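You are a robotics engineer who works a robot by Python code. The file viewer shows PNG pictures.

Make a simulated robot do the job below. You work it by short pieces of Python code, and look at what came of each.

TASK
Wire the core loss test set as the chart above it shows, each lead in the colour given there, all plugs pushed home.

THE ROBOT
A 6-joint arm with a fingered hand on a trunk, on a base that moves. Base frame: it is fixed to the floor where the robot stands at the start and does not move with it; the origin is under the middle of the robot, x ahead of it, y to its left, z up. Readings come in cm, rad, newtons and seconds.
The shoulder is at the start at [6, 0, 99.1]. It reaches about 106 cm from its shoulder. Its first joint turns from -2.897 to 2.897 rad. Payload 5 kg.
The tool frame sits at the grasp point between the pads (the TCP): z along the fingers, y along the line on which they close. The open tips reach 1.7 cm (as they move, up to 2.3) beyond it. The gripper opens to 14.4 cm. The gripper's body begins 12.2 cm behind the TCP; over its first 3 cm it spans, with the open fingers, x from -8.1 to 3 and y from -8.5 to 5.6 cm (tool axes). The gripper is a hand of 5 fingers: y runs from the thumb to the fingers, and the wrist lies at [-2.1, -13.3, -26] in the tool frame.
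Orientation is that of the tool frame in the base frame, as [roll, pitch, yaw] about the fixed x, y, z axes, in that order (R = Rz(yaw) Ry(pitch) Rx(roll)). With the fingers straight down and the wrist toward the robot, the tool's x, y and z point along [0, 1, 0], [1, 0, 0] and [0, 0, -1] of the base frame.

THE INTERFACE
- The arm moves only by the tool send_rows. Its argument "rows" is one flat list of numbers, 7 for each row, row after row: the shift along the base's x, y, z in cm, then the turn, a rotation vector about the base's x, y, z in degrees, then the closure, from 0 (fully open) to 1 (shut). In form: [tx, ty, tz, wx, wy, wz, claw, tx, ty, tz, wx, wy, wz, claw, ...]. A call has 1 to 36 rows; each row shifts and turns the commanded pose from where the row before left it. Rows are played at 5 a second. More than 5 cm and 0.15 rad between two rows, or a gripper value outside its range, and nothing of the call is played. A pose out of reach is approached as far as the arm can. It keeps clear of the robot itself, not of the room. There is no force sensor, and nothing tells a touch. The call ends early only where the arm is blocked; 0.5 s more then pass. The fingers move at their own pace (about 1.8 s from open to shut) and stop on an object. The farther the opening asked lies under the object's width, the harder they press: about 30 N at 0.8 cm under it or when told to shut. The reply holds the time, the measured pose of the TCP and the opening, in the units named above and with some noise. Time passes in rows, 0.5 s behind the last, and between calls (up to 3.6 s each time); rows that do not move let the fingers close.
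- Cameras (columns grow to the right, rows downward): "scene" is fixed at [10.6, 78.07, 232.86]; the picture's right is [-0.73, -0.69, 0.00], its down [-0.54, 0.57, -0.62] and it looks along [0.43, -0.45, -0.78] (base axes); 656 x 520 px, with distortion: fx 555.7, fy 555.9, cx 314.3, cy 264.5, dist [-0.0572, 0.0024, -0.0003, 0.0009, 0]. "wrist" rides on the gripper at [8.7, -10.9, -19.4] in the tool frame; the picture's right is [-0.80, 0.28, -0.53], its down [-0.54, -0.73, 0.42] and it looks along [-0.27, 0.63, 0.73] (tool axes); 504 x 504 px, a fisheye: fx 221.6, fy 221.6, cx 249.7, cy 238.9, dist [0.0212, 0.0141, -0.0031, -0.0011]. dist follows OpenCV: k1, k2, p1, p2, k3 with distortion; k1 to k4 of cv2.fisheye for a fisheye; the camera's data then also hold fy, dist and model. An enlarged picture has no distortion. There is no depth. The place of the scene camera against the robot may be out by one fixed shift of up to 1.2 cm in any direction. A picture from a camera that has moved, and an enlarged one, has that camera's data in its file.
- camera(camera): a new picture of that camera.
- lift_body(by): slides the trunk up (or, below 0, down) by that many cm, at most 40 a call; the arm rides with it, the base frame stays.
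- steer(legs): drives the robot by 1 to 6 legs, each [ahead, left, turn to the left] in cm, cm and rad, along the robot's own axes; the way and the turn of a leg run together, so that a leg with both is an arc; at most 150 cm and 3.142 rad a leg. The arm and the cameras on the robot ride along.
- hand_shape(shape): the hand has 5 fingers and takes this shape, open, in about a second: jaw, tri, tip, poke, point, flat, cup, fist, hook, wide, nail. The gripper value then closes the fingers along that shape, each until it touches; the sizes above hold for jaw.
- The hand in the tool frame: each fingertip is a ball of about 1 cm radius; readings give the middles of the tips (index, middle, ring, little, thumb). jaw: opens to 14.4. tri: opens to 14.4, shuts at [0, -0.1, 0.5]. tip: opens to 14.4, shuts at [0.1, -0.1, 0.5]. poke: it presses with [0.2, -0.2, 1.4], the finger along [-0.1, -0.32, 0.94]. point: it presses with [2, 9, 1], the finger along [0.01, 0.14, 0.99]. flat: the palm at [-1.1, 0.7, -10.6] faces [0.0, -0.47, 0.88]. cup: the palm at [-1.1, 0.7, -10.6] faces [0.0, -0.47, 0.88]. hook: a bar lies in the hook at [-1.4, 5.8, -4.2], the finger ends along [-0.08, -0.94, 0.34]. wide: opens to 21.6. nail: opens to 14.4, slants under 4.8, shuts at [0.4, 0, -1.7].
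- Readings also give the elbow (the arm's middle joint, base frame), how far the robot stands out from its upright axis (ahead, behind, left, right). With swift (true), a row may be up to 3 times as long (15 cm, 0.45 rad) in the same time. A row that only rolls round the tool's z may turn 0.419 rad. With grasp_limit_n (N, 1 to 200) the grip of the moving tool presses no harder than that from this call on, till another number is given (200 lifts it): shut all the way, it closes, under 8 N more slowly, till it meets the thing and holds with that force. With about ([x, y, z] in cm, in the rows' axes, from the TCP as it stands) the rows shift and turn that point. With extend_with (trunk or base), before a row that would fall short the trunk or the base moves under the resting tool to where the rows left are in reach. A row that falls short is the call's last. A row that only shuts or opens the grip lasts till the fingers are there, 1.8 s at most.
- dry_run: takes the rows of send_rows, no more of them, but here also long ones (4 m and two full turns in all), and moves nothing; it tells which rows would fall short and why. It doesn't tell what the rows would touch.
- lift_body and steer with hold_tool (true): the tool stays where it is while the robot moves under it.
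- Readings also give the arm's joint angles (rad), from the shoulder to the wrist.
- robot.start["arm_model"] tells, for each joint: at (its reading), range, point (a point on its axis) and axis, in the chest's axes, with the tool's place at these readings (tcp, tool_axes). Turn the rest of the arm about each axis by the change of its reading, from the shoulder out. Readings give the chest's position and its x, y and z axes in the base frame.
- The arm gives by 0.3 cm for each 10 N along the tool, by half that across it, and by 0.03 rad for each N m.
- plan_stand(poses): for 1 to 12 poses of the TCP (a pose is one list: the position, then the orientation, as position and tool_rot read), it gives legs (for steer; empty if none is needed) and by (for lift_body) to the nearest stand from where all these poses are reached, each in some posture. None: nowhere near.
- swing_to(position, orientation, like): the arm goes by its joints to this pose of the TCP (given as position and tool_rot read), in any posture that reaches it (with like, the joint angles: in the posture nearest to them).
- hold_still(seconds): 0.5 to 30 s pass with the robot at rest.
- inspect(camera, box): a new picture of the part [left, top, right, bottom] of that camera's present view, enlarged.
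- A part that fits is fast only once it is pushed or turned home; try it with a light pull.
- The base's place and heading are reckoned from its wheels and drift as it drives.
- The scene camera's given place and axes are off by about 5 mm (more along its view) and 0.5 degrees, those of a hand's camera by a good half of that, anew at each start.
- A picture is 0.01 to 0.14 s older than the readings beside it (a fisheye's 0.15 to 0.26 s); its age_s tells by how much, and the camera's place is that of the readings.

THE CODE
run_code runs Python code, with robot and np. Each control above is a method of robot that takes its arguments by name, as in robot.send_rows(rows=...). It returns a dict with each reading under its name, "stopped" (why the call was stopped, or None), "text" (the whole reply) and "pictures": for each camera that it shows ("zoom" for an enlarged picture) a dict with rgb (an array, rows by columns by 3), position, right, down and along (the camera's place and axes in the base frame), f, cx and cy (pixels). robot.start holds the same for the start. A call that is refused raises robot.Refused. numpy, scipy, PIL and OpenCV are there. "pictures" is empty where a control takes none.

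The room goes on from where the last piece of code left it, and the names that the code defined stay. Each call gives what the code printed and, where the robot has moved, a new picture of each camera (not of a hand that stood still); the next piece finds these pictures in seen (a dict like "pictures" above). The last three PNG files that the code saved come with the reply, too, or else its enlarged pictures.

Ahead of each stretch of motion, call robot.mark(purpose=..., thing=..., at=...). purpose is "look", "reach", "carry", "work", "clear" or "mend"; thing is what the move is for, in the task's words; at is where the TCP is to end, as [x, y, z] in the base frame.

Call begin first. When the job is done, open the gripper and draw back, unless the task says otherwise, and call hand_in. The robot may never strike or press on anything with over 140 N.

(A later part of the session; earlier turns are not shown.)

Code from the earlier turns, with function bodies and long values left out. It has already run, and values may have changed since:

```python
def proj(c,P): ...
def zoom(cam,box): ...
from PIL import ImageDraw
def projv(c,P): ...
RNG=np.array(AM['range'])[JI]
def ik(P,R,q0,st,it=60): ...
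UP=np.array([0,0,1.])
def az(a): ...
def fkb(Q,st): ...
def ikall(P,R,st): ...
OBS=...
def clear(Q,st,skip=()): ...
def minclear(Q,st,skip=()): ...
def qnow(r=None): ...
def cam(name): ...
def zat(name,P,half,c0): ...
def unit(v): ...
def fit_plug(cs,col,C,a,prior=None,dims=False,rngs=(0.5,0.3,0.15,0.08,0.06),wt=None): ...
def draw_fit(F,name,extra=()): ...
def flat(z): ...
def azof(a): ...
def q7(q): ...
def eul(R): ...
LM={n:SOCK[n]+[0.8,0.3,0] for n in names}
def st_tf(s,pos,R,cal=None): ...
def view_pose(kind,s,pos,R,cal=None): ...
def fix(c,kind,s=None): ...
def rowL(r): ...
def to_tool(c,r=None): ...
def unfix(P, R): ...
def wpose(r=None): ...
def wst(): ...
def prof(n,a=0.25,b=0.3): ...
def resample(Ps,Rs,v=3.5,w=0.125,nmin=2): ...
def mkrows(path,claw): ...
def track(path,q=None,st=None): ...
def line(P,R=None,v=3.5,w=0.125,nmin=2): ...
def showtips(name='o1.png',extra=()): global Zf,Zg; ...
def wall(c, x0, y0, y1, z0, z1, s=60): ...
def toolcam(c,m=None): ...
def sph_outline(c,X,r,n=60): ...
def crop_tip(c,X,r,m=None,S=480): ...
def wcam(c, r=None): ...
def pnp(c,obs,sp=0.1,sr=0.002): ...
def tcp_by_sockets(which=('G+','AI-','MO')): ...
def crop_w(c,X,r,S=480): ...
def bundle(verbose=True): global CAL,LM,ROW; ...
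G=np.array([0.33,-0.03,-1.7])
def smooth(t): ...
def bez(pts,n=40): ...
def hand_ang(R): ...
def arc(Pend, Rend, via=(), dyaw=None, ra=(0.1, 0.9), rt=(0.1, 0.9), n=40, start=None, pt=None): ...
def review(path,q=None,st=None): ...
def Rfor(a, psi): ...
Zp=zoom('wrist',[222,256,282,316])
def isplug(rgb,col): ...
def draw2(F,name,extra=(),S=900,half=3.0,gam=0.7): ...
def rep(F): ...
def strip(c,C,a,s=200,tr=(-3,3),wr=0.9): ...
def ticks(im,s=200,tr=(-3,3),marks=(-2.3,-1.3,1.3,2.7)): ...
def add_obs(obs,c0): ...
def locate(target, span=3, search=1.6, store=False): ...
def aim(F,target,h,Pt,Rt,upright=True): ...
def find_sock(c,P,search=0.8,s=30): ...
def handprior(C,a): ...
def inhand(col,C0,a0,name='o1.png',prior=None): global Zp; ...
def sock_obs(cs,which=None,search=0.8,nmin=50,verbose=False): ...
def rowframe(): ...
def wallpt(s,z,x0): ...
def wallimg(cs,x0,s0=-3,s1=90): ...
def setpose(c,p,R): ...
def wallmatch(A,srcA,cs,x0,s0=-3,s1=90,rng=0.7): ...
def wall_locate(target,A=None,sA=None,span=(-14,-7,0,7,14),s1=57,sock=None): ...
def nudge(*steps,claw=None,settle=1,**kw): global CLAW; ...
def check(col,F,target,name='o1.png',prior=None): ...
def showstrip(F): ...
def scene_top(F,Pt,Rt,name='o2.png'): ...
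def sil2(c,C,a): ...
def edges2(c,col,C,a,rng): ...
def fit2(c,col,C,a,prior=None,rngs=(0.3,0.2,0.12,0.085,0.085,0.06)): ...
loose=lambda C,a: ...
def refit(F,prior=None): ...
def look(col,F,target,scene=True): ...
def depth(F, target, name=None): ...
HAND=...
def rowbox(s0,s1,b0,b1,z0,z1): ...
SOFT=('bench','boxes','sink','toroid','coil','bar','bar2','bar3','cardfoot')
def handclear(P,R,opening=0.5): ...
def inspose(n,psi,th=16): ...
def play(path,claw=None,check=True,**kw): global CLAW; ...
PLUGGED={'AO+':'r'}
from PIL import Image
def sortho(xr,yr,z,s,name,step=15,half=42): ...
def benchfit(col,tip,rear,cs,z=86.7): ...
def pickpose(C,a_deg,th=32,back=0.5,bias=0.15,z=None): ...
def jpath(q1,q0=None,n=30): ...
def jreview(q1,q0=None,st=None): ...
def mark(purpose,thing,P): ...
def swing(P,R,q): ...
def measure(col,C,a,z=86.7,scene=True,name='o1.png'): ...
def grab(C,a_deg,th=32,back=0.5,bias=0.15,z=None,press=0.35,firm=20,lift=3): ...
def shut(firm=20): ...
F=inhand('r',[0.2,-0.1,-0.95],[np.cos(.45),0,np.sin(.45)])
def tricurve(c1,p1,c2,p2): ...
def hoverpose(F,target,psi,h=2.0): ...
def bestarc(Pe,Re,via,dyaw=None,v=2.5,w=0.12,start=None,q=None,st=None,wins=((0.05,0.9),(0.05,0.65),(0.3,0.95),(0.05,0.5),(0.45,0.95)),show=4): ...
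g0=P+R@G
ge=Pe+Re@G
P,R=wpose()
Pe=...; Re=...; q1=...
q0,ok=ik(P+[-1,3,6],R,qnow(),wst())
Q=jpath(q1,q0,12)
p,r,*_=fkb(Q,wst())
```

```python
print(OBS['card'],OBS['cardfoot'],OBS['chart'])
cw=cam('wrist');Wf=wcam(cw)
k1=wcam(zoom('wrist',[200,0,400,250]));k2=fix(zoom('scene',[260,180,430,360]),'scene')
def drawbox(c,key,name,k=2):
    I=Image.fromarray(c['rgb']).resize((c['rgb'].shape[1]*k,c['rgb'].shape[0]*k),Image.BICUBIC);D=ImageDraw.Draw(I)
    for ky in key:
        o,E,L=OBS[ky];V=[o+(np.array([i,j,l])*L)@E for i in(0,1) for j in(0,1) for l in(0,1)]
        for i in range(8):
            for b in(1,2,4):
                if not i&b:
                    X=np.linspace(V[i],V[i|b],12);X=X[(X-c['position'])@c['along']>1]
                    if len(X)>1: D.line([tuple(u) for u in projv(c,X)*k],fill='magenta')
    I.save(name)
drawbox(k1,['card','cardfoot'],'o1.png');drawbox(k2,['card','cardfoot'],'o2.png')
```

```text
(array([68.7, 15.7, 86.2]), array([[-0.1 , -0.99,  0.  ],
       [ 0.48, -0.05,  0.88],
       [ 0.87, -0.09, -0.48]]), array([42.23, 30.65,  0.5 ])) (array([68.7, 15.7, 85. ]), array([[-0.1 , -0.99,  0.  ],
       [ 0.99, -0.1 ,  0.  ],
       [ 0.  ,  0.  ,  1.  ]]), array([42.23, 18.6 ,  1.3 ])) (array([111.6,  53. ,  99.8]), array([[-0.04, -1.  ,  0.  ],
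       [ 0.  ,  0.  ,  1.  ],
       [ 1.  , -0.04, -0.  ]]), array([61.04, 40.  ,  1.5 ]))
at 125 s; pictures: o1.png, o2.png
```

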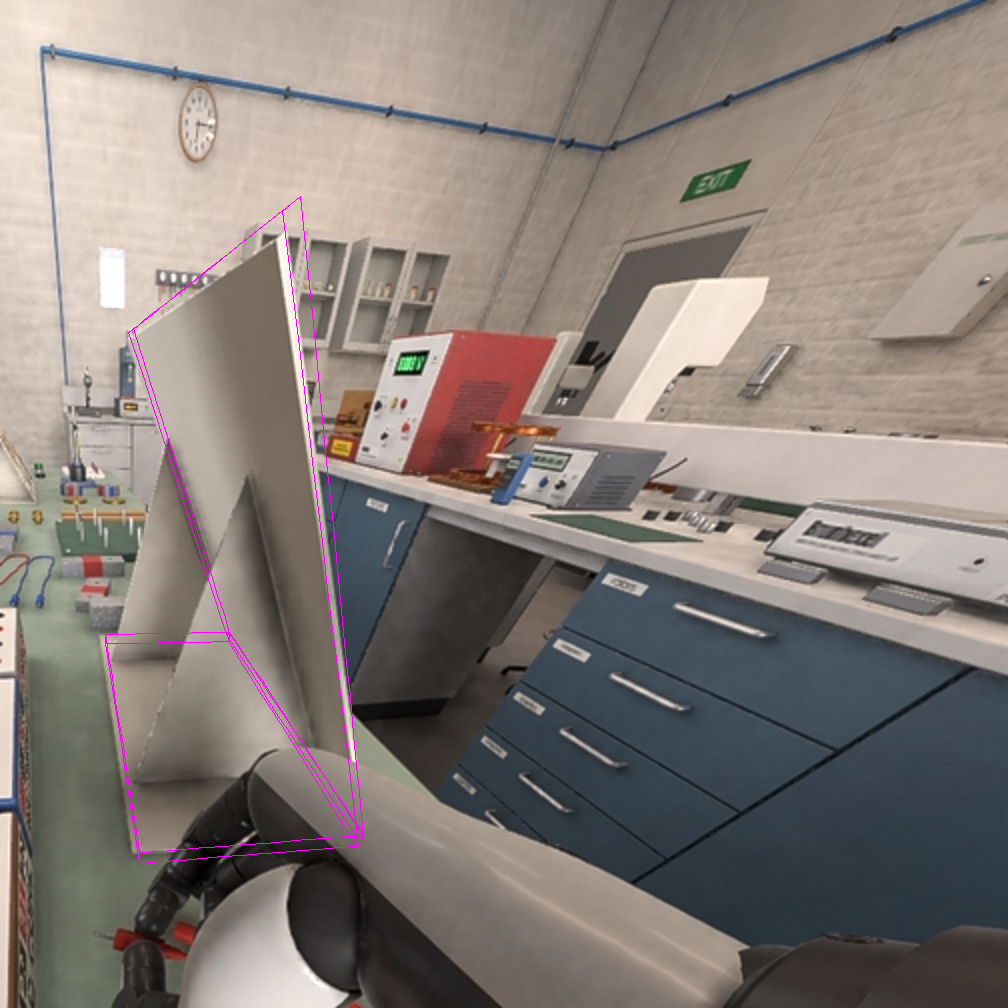

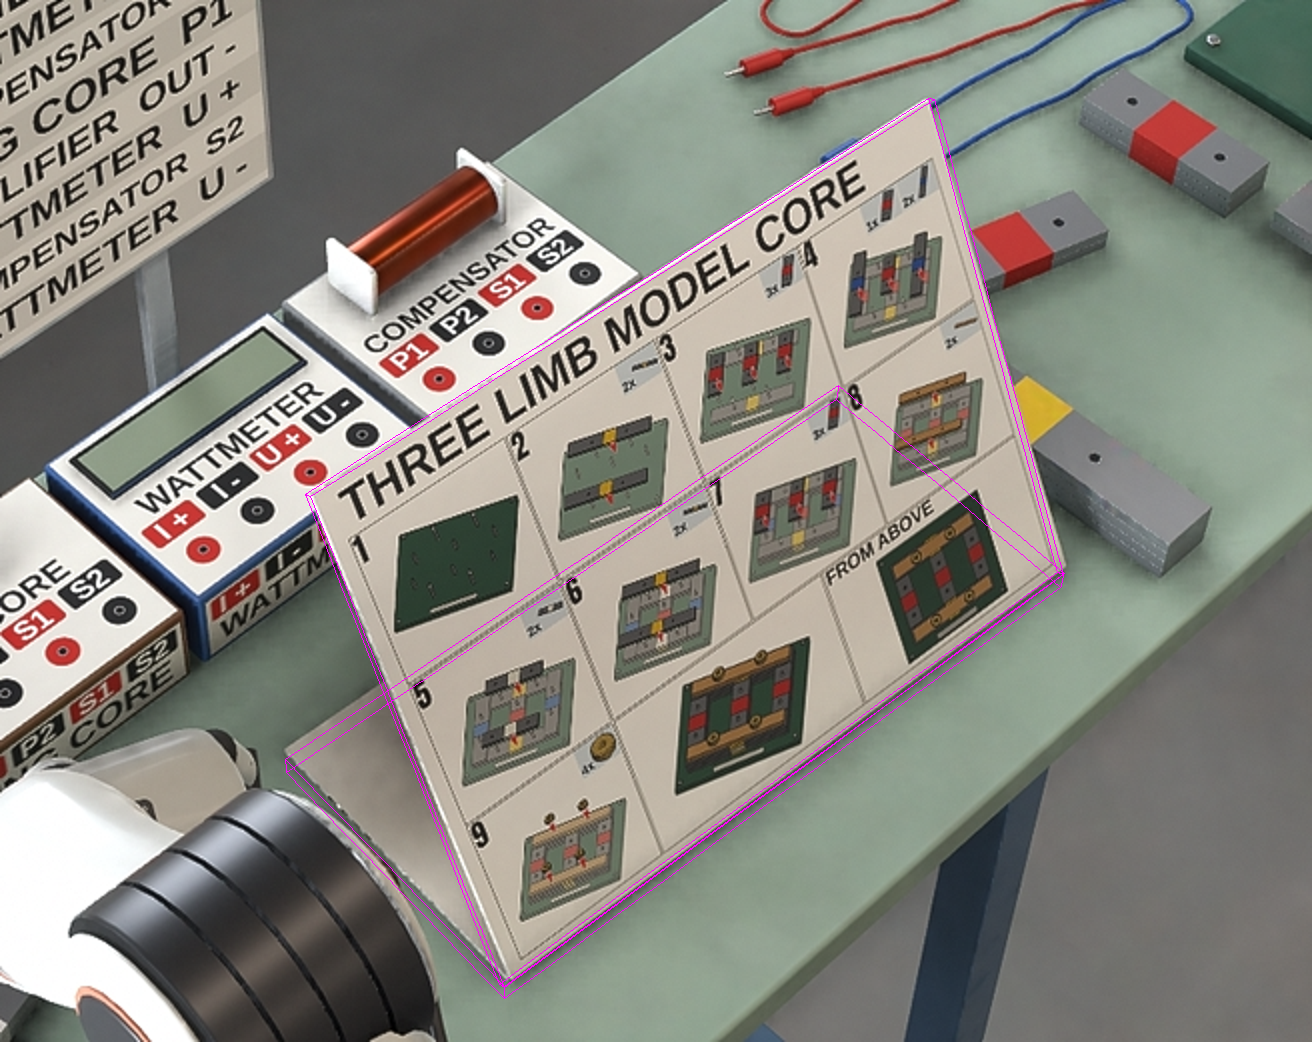

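```python
Pe,Re=hoverpose(F,'AO-',193,2.5)
path=bestarc(Pe,Re,[[72,32,101],[78,44,105]],dyaw=-1,v=2.6,w=0.125)
Q,ok=track(path);assert minclear(Q,wst(),SOFT)[1]>3
mark('carry','red lead plug to AMPLIFIER OUT-',Pe-[0,0,3.9])
play(path+[path[-1]],1.0)
F=inhand('r',F['C'],F['a'],'o1.png')
Pt,Rt,obs=locate('AO-');aim(F,'AO-',0,Pt,Rt);scene_top(F,Pt,Rt);
```

```text
4.14 (0.05, 0.9) (0.3, 0.95) 36 5.0 3.5 0.16 1.1 0.18
3.4 (0.3, 0.95) (0.45, 0.95) 38 4.6 3.5 0.16 1.1 0.2
3.14 (0.05, 0.65) (0.05, 0.9) 37 4.9 3.5 0.15 1.1 0.09
2.3 (0.3, 0.95) (0.3, 0.95) 37 3.3 3.5 0.16 1.1 0.2
ok True 36 / 36 qend [0.35 0.77 1.62 1.12 1.32 2.38] min|q5| 1.10 maxstep [0.03 0.06 0.08 0.16 0.12 0.12] lim 0.18 {'card': 5.0, 'boxes': 4.2, 'bench': 3.5, 'bar': 2.8, 'sink': 6.4}
t 133.8 stop None pos [99.62, 44.02, 97.07] rot [3.049, 1.041, -2.993] w 0.21 tips [0.61, 1.15, -1.59] [0.27, -1.37, -1.65] q [0.35 0.77 1.61 1.11 1.32 2.4 ] st [ 21.02  45.48 115.96   0.01]
  err [ 0.04 -0.04 -0.15] [-2. 11.  2.] rows 37
C [ 0.38 -0.03 -0.65] a [ 0.89 -0.03  0.46] theta 27.4 tip [ 2.81 -0.13  0.62] rms 0.25 {'side': 20, 'rel': 6, 'pin': 11, 'tip': 1, 'front': 18, 'frontp': 11, 'rear': 0, 'rearin': 6} [0.05 3.25 0.39 0.01]
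pnp ['AO-', 'MI', 'G-', 'AI+', 'AI-', 'MO'] e 0.12 shift [-0.06 -0.24  0.  ]
tip-socket [-0.19 -0.29  2.35] tilt 2.9
at 134 s; pictures: scene, wrist, o1.png, o2.png
```

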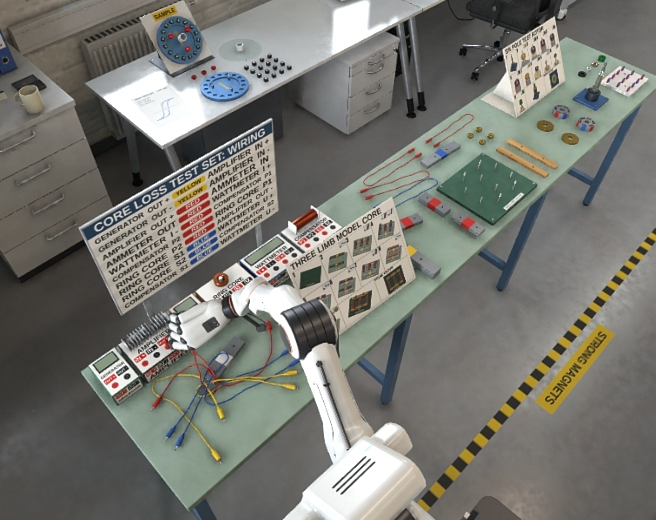

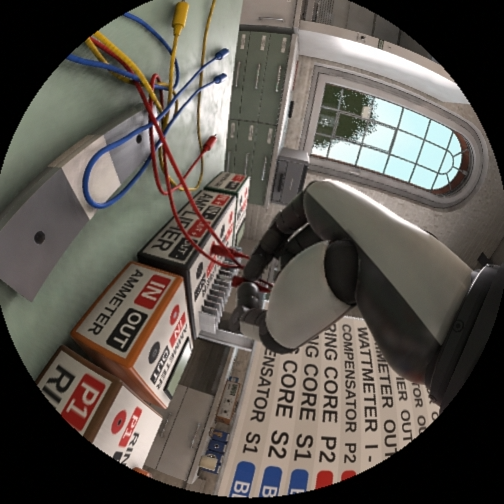

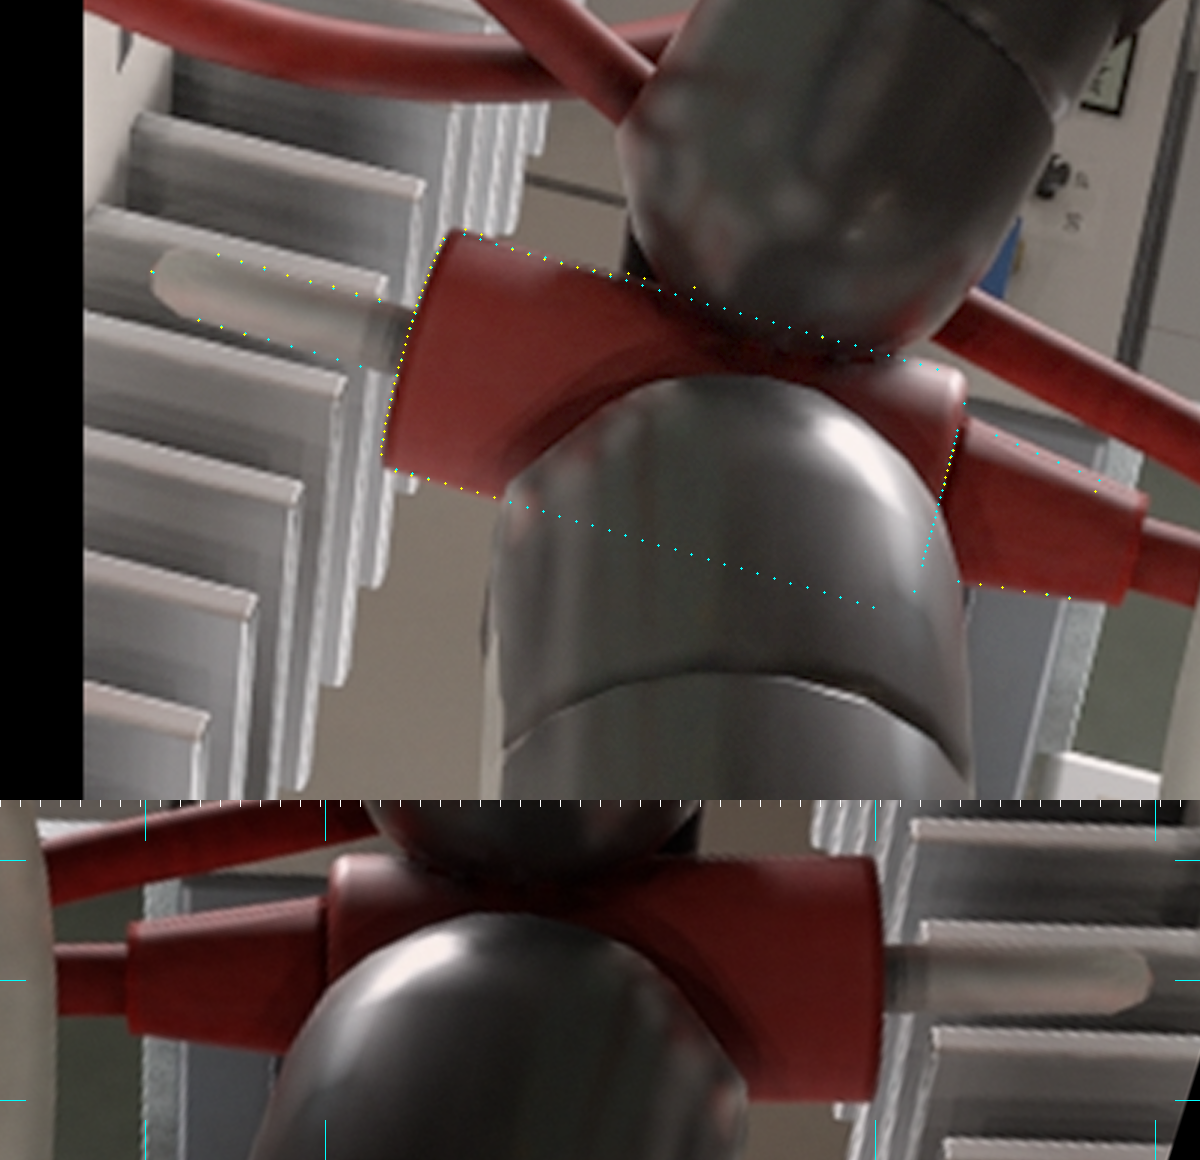

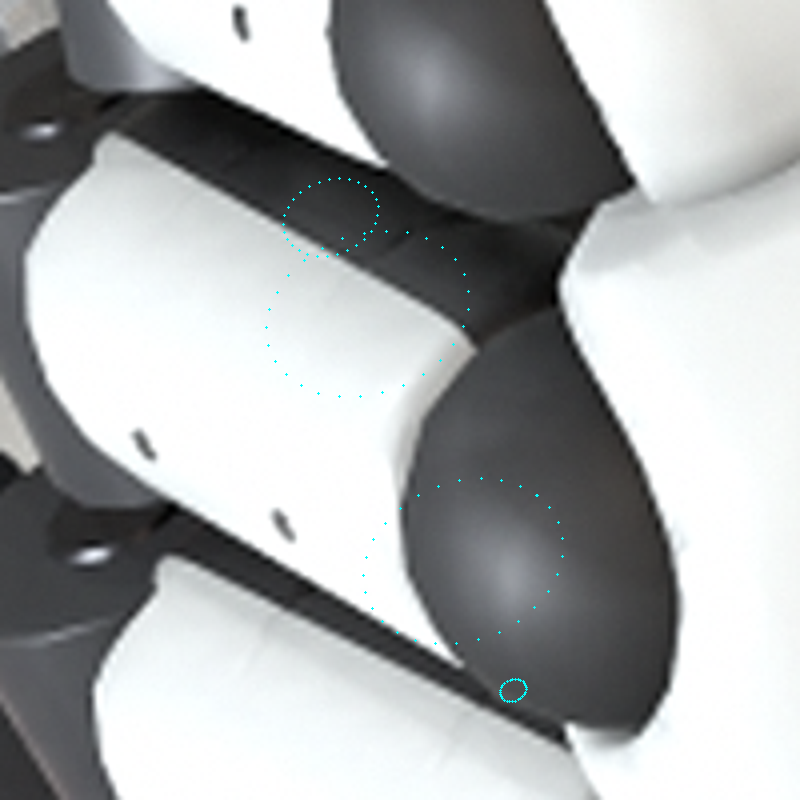

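```python
def view(col,F,target,scene=False,prior=None):
    F=inhand(col,F['C'],F['a'],None,prior or handprior) or F
    Pt,Rt,obs=locate(target);aim(F,target,0,Pt,Rt)
    S=Rt.T@(LM[target]-Pt);c=F['c'];vd=unit((Rt@(F['tip']-c['position']))*[1,1,0]);e=Pt+Rt@F['tip']-LM[target]
    print('  along view %.2f across %.2f'%(e@vd,e@np.cross(UP,vd)),'axis',Rt@F['a'])
    Image.fromarray(np.vstack([draw2(F,None,S=1200,half=3.2,extra=[S])[200:950],showstrip(F)])).resize((900,832),Image.LANCZOS).save('o1.png')
    if scene: scene_top(F,Pt,Rt)
    return F,Pt,Rt
Pn,Rn=aim(F,'AO-',0.35,Pt,Rt);path=line(Pn,Rn,v=0.9,w=0.03,nmin=3);play(path+[path[-1]],1.0)
F,Pt,Rt=view('r',F,'AO-')
```

```text
tip-socket [-0.19 -0.29  2.35] tilt 2.9
t 134.8 stop None pos [99.6, 44.32, 95.17] rot [3.067, 1.093, -2.976] w 0.21 tips [0.61, 1.15, -1.59] [0.27, -1.37, -1.65] q [0.36 0.81 1.63 1.17 1.33 2.28] st [ 21.02  45.47 115.96   0.01]
  err [-0.07  0.    0.06] [ 3. -2.  1.] rows 4
C [ 0.38 -0.04 -0.66] a [ 0.88 -0.03  0.47] theta 27.8 tip [ 2.81 -0.13  0.61] rms 0.16 {'side': 15, 'rel': 7, 'pin': 16, 'tip': 1, 'front': 17, 'frontp': 11, 'rear': 0, 'rearin': 6} [ 3.99  2.71  3.25 -0.05]
pnp ['AO-', 'MI', 'G-', 'AI+', 'AI-', 'MO', 'G+'] e 0.39 shift [-0.02 -0.32  0.2 ]
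tip-socket [-0.02 -0.08  0.61] tilt 0.6
  along view -0.07 across -0.04 axis [ 0.01  0.01 -1.  ]
at 135 s; pictures: scene, wrist, o1.png
```

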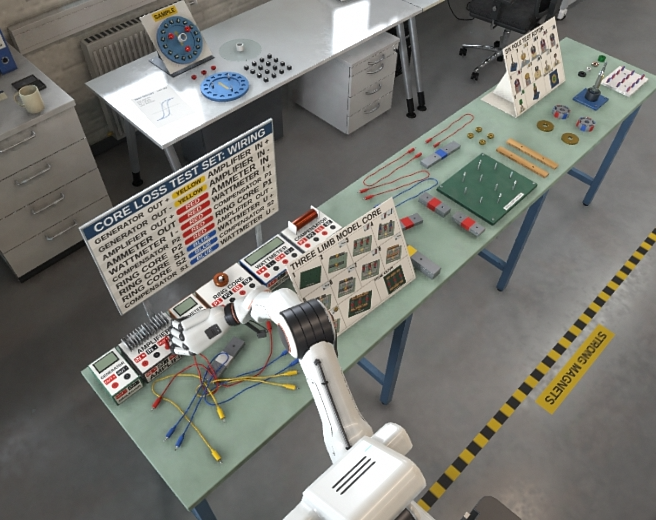

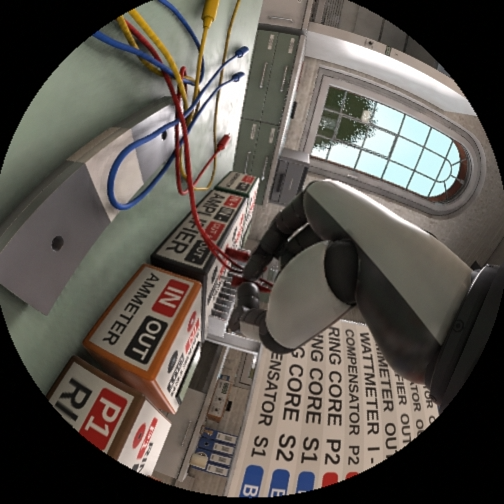

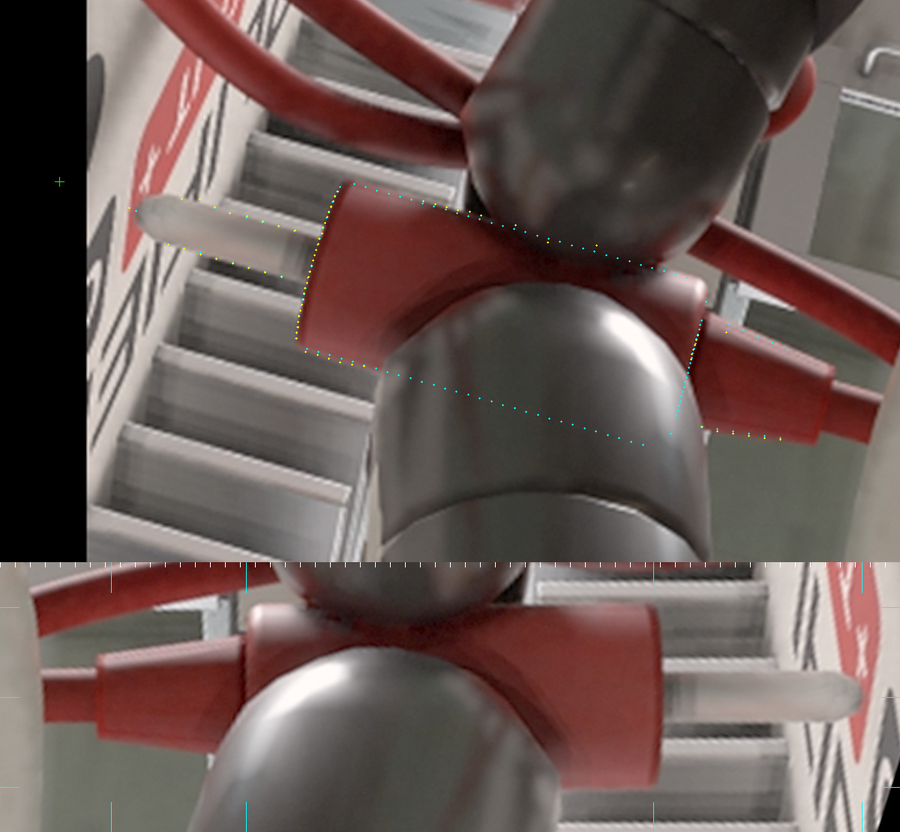

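```python
BOX=[213,248,283,318]
def inhand(col,C0,a0,name='o1.png',prior=None):
    global Zp
    Zp=zoom('wrist',BOX);c=toolcam(Zp);F=fit2(c,col,C0,a0,prior or handprior)
    if F is None: print('no fit');Image.fromarray(Zp['rgb']).save('o1.png');return None
    rep(F)
    if name: Image.fromarray(np.vstack([draw2(F,None,S=1200,half=3.0)[200:950],showstrip(F)])).resize((900,832),Image.LANCZOS).save(name)
    return F
mark('work','red lead plug into AMPLIFIER OUT-',wpose()[0]-[0,0,2])
nudge([0.02,0.06,-0.4],[0,0,-0.4],[0,0,-0.4],[0,0,-0.3],claw=1.0,settle=1)
F,Pt,Rt=view('r',F,'AO-')
```

```text
t 136.1 stop None pos [99.68, 44.31, 93.93] rot [3.067, 1.094, -2.976] w 0.24 tips [0.61, 1.15, -1.59] [0.19, -1.42, -1.82] q [0.35 0.84 1.62 1.18 1.33 2.26] st [ 20.98  45.48 115.96   0.01]
C [ 0.32 -0.02 -0.69] a [ 0.88 -0.05  0.47] theta 27.8 tip [ 2.75 -0.15  0.59] rms 0.29 {'side': 21, 'rel': 7, 'pin': 7, 'tip': 0, 'front': 18, 'frontp': 11, 'rear': 0, 'rearin': 7} [ 9.12  0.66  2.9  -0.09]
pnp ['AO-', 'MI', 'G-', 'AI+', 'AI-', 'MO', 'G+'] e 0.37 shift [-0.07 -0.21 -0.01]
tip-socket [ 0.01  0.01 -0.78] tilt 0.8
  along view 0.02 across -0.01 axis [ 0.01 -0.01 -1.  ]
at 136 s; pictures: scene, wrist, o1.png
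```

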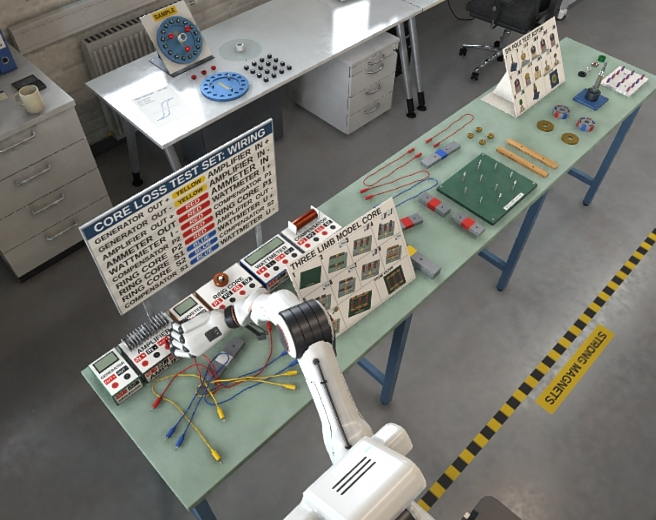

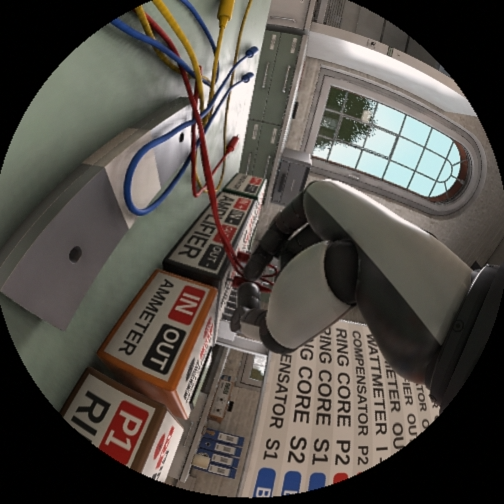

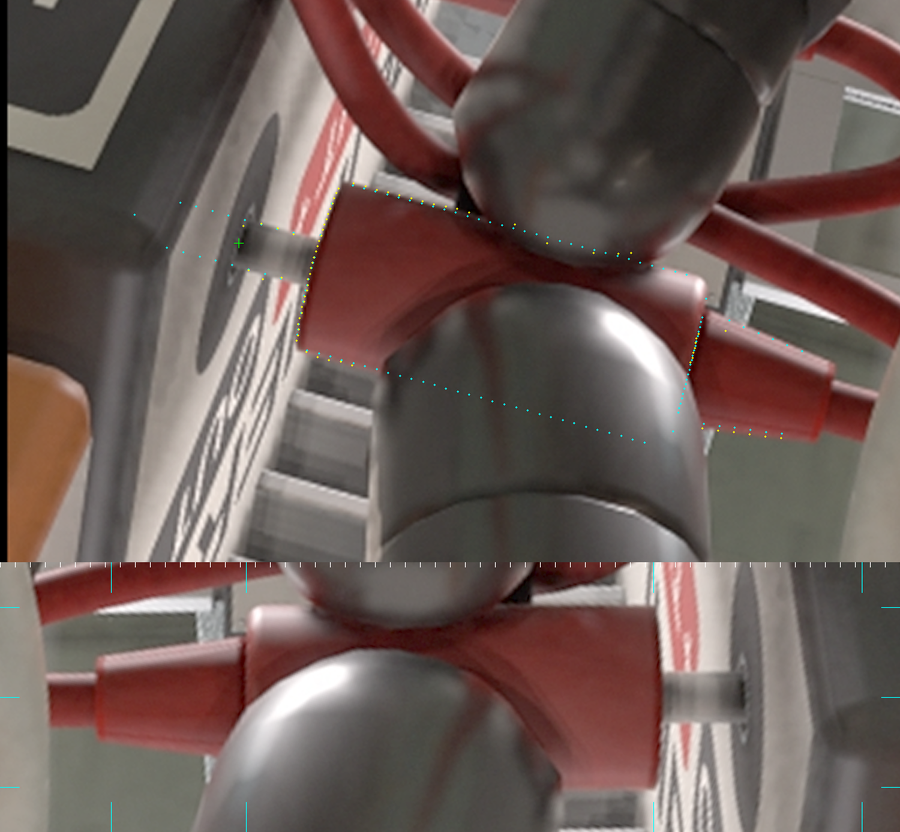

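```python
def press(d,steer=0.2,n=3,limit=25,extra=(0,0,0)):
    P,R=wpose();v=(-R[:,1]*[1,1,0]*steer-UP*d+np.array(extra))/n
    nudge(*[v]*n,claw=1.0,settle=2,grasp_limit_n=limit)
press(1.0,0.15)
F,Pt,Rt=view('r',F,'AO-',prior=loose)
```

```text
t 137.2 stop None pos [99.74, 44.25, 93.26] rot [3.064, 1.096, -2.98] w 0.19 tips [0.61, 1.15, -1.59] [0.23, -1.5, -1.77] q [0.35 0.86 1.61 1.19 1.33 2.25] st [ 20.8   45.38 116.01   0.01]
C [ 0.29  0.02 -0.76] a [ 0.89 -0.02  0.45] theta 26.7 tip [ 2.74 -0.04  0.47] rms 0.31 {'side': 13, 'rel': 6, 'pin': 1, 'tip': 0, 'front': 16, 'frontp': 10, 'rear': 0, 'rearin': 6} [ 9.57  1.27  0.2  -0.05]
pnp ['MI', 'G-', 'AI+', 'AI-', 'MO', 'G+'] e 0.57 shift [-0.06 -0.23 -0.01]
tip-socket [-0.03  0.01 -1.39] tilt 0.9
  along view -0.02 across 0.03 axis [-0.01  0.01 -1.  ]
at 137 s; pictures: scene, wrist, o1.png
```

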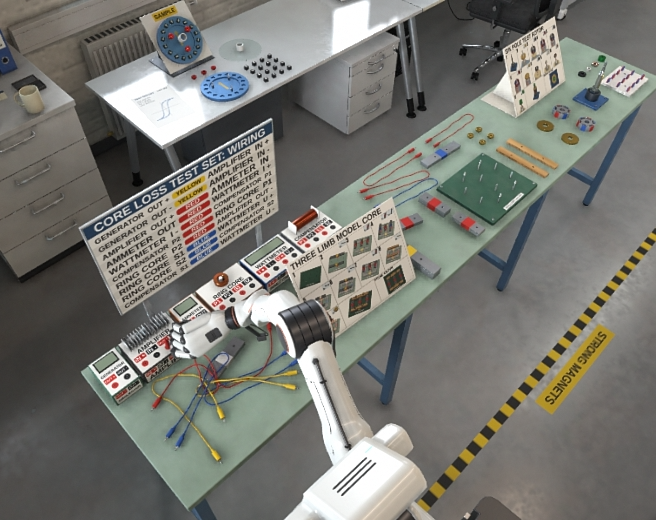

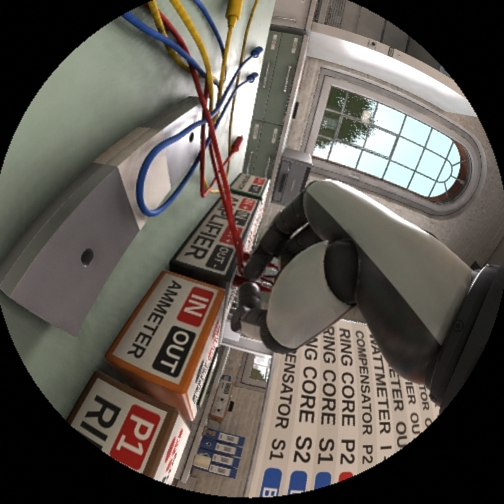

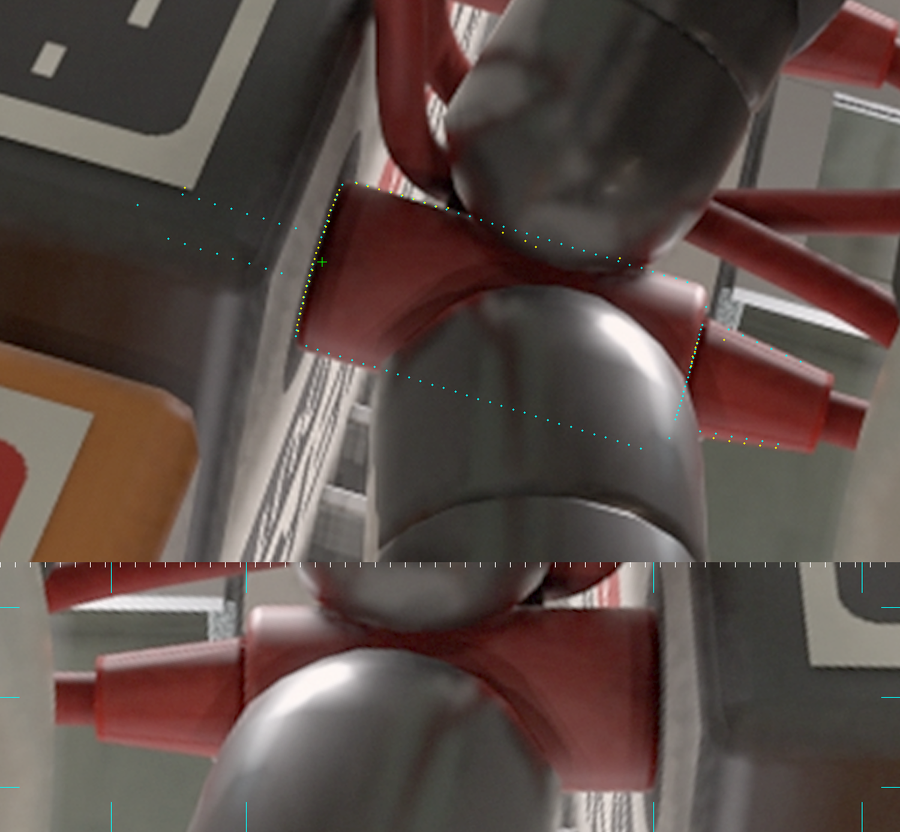

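```python
P,R=wpose();nudge([*(R[:,1]*[1,1,0]*0.1+[0,0,0.45])],[0,0,0.4],claw=1.0,settle=1)
F,Pt,Rt=view('r',F,'AO-',prior=loose)
S0=fix(cam('scene'),'scene');zs=fix(zat('scene',np.array([93,45,93.]),45,S0),'scene');Image.fromarray(zs['rgb']).resize((984,781),Image.BICUBIC).save('o2.png')
Image.fromarray(zoom('wrist',[170,190,330,350])['rgb']).resize((800,800),Image.BICUBIC).save('o3.png')
```

```text
t 137.9 stop None pos [99.64, 44.29, 93.24] rot [3.067, 1.092, -2.976] w 0.13 tips [0.61, 1.15, -1.59] [0.15, -1.4, -1.71] q [0.35 0.85 1.62 1.18 1.33 2.25] st [ 21.1   45.4  115.98   0.01]
C [ 0.29  0.02 -0.72] a [ 0.89 -0.03  0.45] theta 26.9 tip [ 2.74 -0.06  0.52] rms 0.27 {'side': 14, 'rel': 6, 'pin': 1, 'tip': 0, 'front': 16, 'frontp': 11, 'rear': 0, 'rearin': 7} [ 7.77  1.21  1.37 -0.07]
pnp ['MI', 'G-', 'AI+', 'AI-', 'MO', 'G+'] e 0.58 shift [ 0.01 -0.26  0.02]
tip-socket [-0.03  0.01 -1.39] tilt 0.7
  along view -0.02 across 0.02 axis [-0.01  0.01 -1.  ]
at 138 s; pictures: scene, wrist, o1.png, o2.png, o3.png
```

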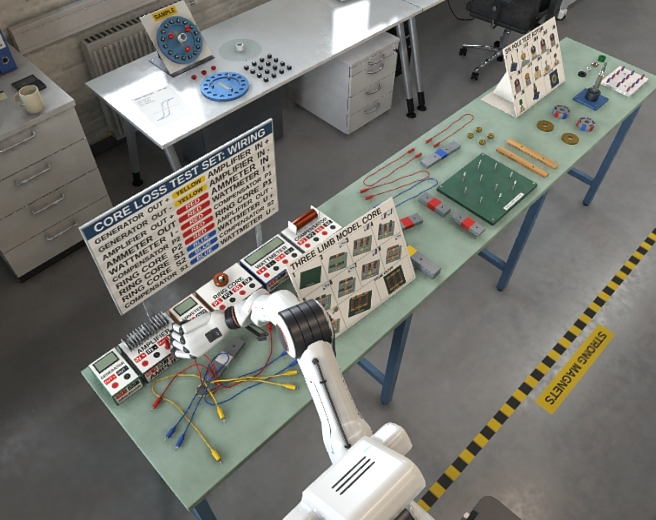

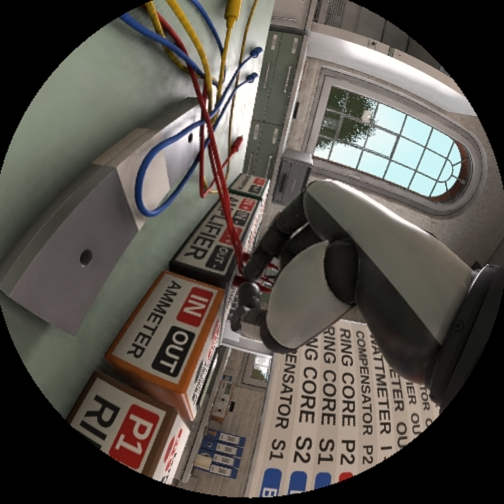

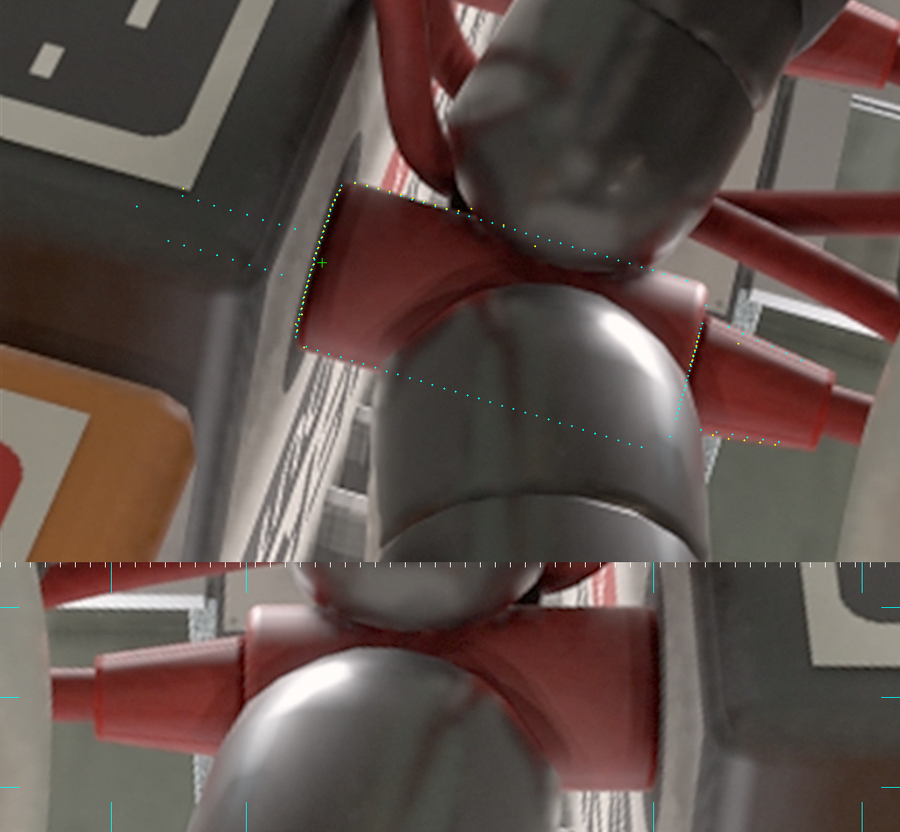

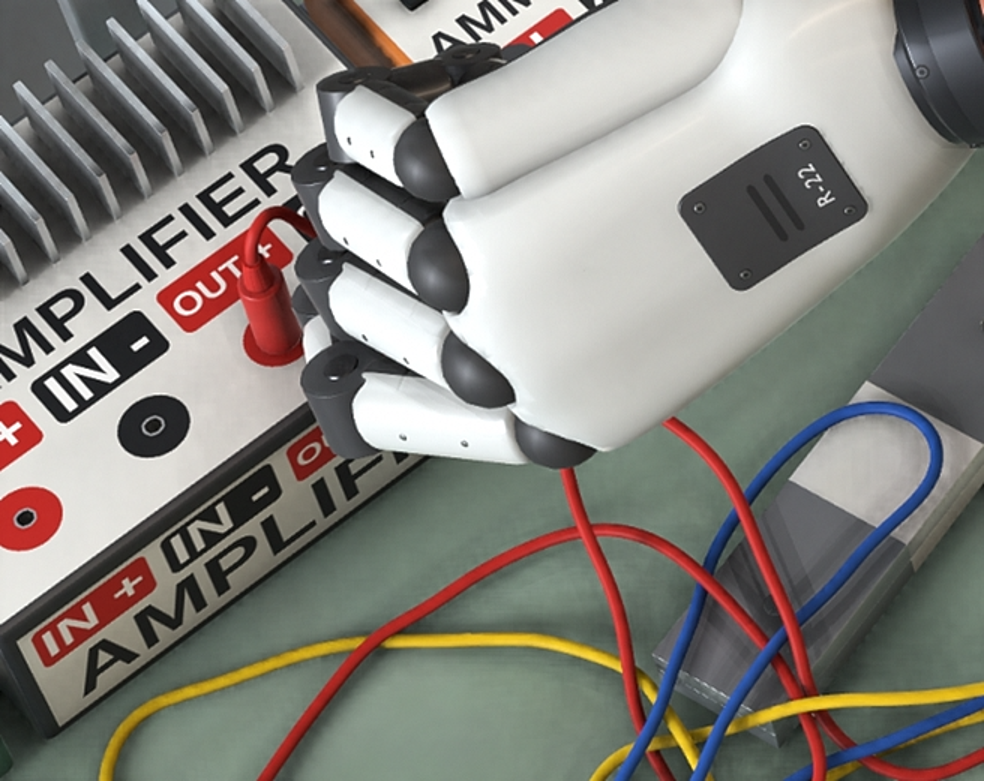

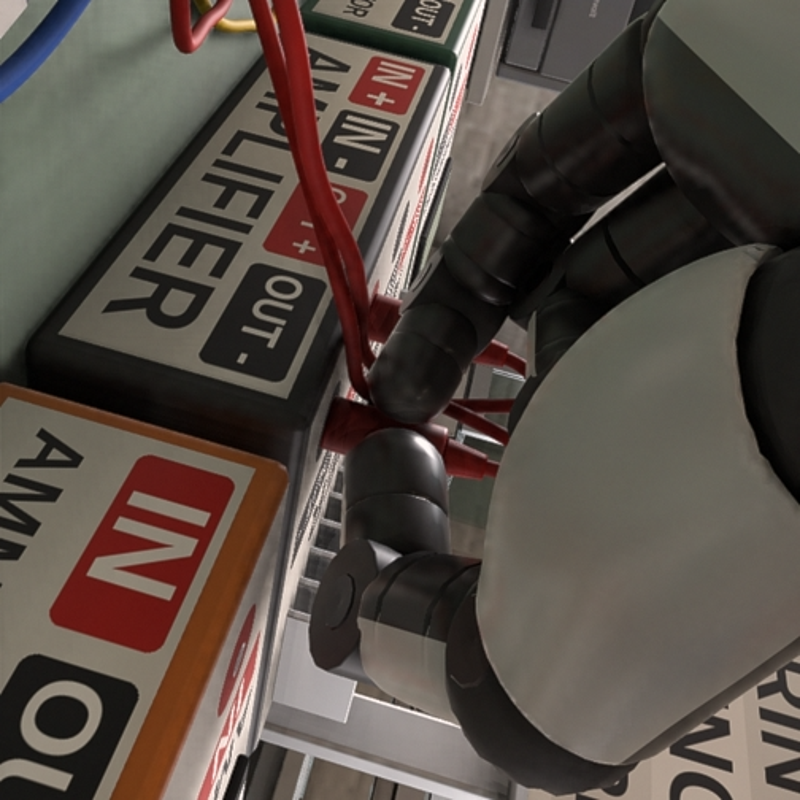

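```python
PLUGGED['AO-']='r'
sortho((56,104),(8,72),86.5,18,'o1.png');
S0=fix(cam('scene'),'scene');zs=fix(zat('scene',np.array([89.6,60,86.7]),27,S0),'scene')
Fr=fit_plug([zs],'r',[89.6,60,86.7],az(97),flat(86.7));print(Fr['C'],azof(Fr['a']),Fr['n'],Fr['rms']);draw_fit(Fr,'o2.png')
```

```text
[89.74 60.32 86.7 ] 109.16383458945116 [68] [0.42]
at 138 s; pictures: o1.png, o2.png
```

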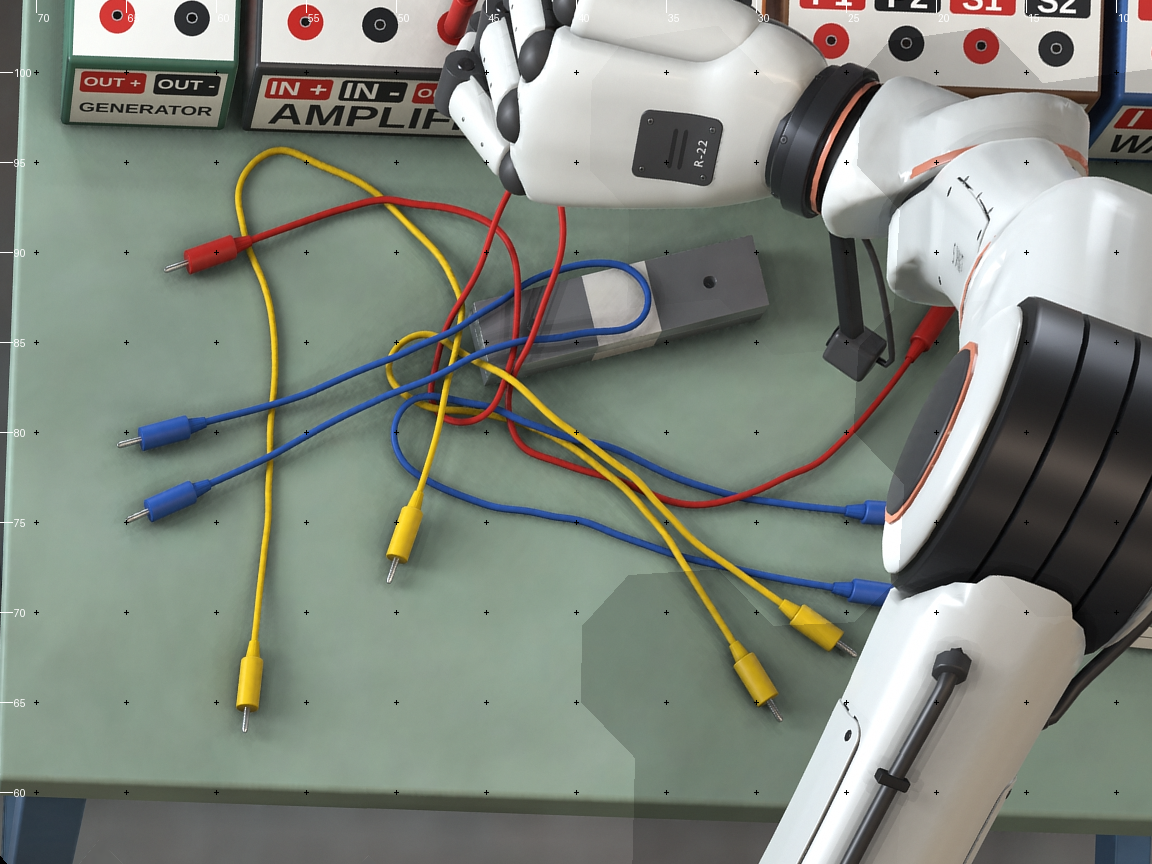

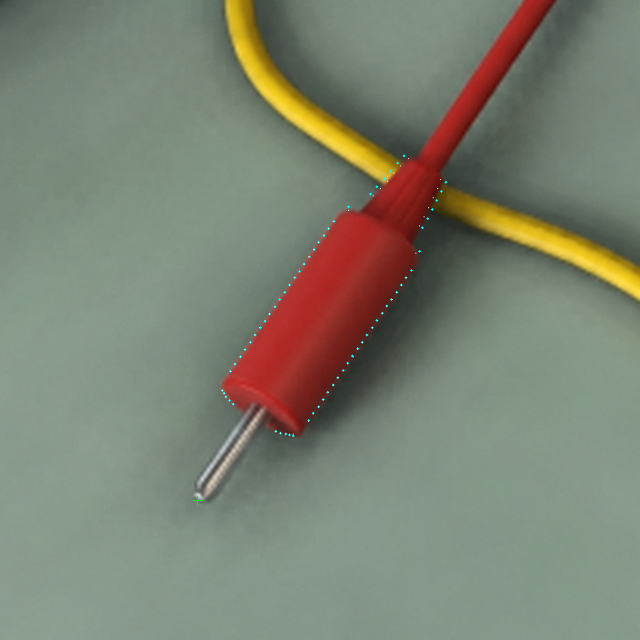

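```python
for a_ in (109,115,120,100):
    P,R=pickpose(Fr['C'],a_,32,0.2);o,pl=handclear(P,R,1.0);print(a_,P,{k:round(float(v),1) for k,v in o.items() if v<4},{k:round(float(v),1) for k,v in pl.items() if v<3 and k in PLUGGED})
    for q in ikall(P,R,wst()): print('  ',q,minclear(q[None],wst(),SOFT))
for psi in (165,170,175,180):
    P,R=inspose('MI',psi,28);o,pl=handclear(P,R);print(psi,{k:round(float(v),1) for k,v in o.items() if v<4},{k:round(float(v),1) for k,v in pl.items() if v<3 and k in PLUGGED})
    for q in ikall(P,R,wst()): print('  ',q,minclear(q[None],wst(),SOFT))
print(OBS['boxes'])
```

```text
109 [89.46 60.66 85.85] {'boxes': -0.8, 'bench': 0.2} {'AO+': 2.5}
   [ 0.08  0.8   1.73 -1.49 -0.79  1.91] ('chart', 15.9)
   [ 0.08  0.8   1.73  1.24  0.79 -1.64] ('chart', 15.9)
115 [89.43 60.63 85.85] {'boxes': -1.7, 'bench': 0.2} {'AO+': 2.4}
   [ 0.09  0.84  1.65 -1.58 -0.88  1.97] ('chart', 15.2)
   [ 0.09  0.84  1.65  1.1   0.88 -1.63] ('chart', 15.2)
120 [89.4  60.6  85.85] {'boxes': -2.2, 'bench': 0.2} {'AO+': 1.8}
   [ 0.09  0.87  1.58 -1.65 -0.96  2.02] ('chart', 14.7)
   [ 0.09  0.87  1.58  0.98  0.96 -1.63] ('chart', 14.7)
100 [89.52 60.7  85.85] {'boxes': -0.1, 'bench': 0.2} {}
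   [ 0.05  0.75  1.83 -1.3  -0.67  1.78] ('chart', 16.6)
   [ 0.05  0.75  1.83  1.5   0.67 -1.7 ] ('chart', 16.6)
165 {'boxes': 0.8} {'AO+': 2.4, 'AO-': -0.1}
   [ 0.31  0.7   1.89 -0.76 -0.97 -0.5 ] ('card', 7.8)
   [0.31 0.7  1.89 1.86 0.97 2.12] ('card', 9.3)
170 {'boxes': 0.8} {'AO+': 2.9, 'AO-': 0.4}
   [ 0.34  0.73  1.84 -0.89 -1.02 -0.42] ('card', 5.9)
   [0.34 0.73 1.84 1.7  1.02 2.17] ('card', 7.4)
175 {'boxes': 0.8} {'AO-': 0.8}
   [ 0.37  0.75  1.79 -1.01 -1.09 -0.34] ('card', 4.1)
   [0.37 0.75 1.79 1.55 1.09 2.21] ('card', 5.4)
180 {'boxes': 0.8} {'AO-': 1.1}
   [ 0.39  0.78  1.73 -1.11 -1.15 -0.27] ('card', 2.3)
   [0.39 0.78 1.73 1.4  1.15 2.25] ('card', 3.6)
(array([97.2 , 68.53, 85.99]), array([[-0.03, -1.  , -0.  ],
       [ 1.  , -0.03,  0.  ],
       [-0.  , -0.  ,  1.  ]]), array([91.  , 13.05,  5.97]))
at 138 s; pictures: none, as the robot has not moved
```

```python
def handS(P,R,opening=1.0):
    H=HAND.copy();H[:4,1]+=opening*np.array([1,1,.8,.5]);H[6:11,1]-=opening*np.array([1,1,1,.8,.5]);return P+H[:,:3]@R.T,H[:,3]
def worst(P,R,key,opening=1.0):
    S,r=handS(P,R,opening);o,E,L=OBS[key];l=(S-o)@E.T;d=np.linalg.norm(l-np.clip(l,0,L),axis=-1)-r;return [(int(i),round(float(d[i]),1)) for i in np.argsort(d)[:3]]
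for th in (25,32,40):
  for a_ in (109,100,95,90):
    P,R=pickpose(Fr['C'],a_,th,0.2,0.3);print(th,a_,worst(P,R,'boxes'),worst(P,R,'bench'))
```

```text
25 109 [(20, -0.3), (3, 0.1), (19, 0.5)] [(8, 0.4), (6, 0.4), (0, 0.4)]
25 100 [(3, 0.1), (20, 1.0), (19, 1.0)] [(8, 0.4), (6, 0.4), (0, 0.4)]
25 95 [(3, 0.1), (2, 1.3), (4, 1.4)] [(8, 0.4), (6, 0.4), (0, 0.4)]
25 90 [(3, 0.2), (2, 1.3), (4, 1.6)] [(8, 0.4), (6, 0.4), (0, 0.4)]
32 109 [(20, -0.7), (19, -0.1), (3, 0.0)] [(8, 0.2), (6, 0.4), (0, 0.5)]
32 100 [(3, 0.0), (19, 0.6), (20, 0.7)] [(8, 0.2), (6, 0.4), (0, 0.5)]
32 95 [(3, 0.1), (19, 1.1), (2, 1.3)] [(8, 0.2), (6, 0.4), (0, 0.5)]
32 90 [(3, 0.2), (2, 1.3), (4, 1.5)] [(8, 0.2), (6, 0.4), (0, 0.5)]
40 109 [(20, -0.9), (19, -0.6), (3, -0.1)] [(18, -0.5), (8, 0.1), (16, 0.3)]
40 100 [(3, -0.1), (19, 0.3), (20, 0.6)] [(18, -0.5), (8, 0.1), (16, 0.3)]
40 95 [(3, 0.0), (19, 0.8), (4, 1.1)] [(18, -0.5), (8, 0.1), (16, 0.3)]
40 90 [(3, 0.2), (2, 1.3), (4, 1.4)] [(18, -0.5), (8, 0.1), (16, 0.3)]
at 138 s; pictures: none, as the robot has not moved
```

```python
def drawhand(c,name,opening=0.0,k=2,idx=None):
    P,R=wpose();S,r=handS(P,R,opening);I=Image.fromarray(c['rgb']).resize((c['rgb'].shape[1]*k,c['rgb'].shape[0]*k),Image.BICUBIC);D=ImageDraw.Draw(I)
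    for i,(s,rr) in enumerate(zip(S,r)):
        if idx and i not in idx: continue
        d=s-c['position'];n=unit(d);e1=unit(np.cross(n,[0.1,0.2,1]));e2=np.cross(n,e1);an=np.linspace(0,6.3,40)
        if d@c['along']<rr+1: continue
        D.line([tuple(u) for u in projv(c,s+rr*(np.outer(np.cos(an),e1)+np.outer(np.sin(an),e2)))*k],fill='cyan');D.text(tuple(proj(c,s)*k),str(i),fill='yellow')
    I.save(name)
zs=fix(zat('scene',np.array([96,45,96.]),30,S0),'scene');drawhand(zs,'o1.png',idx=[0,1,2,3,4,5,13,14,15,16,17,18,19,20])
drawhand(wcam(zoom('wrist',[200,170,360,330])),'o2.png',idx=[0,1,2,3,4,5,6,7,8,9,10])
```

```text
at 138 s; pictures: o1.png, o2.png
```

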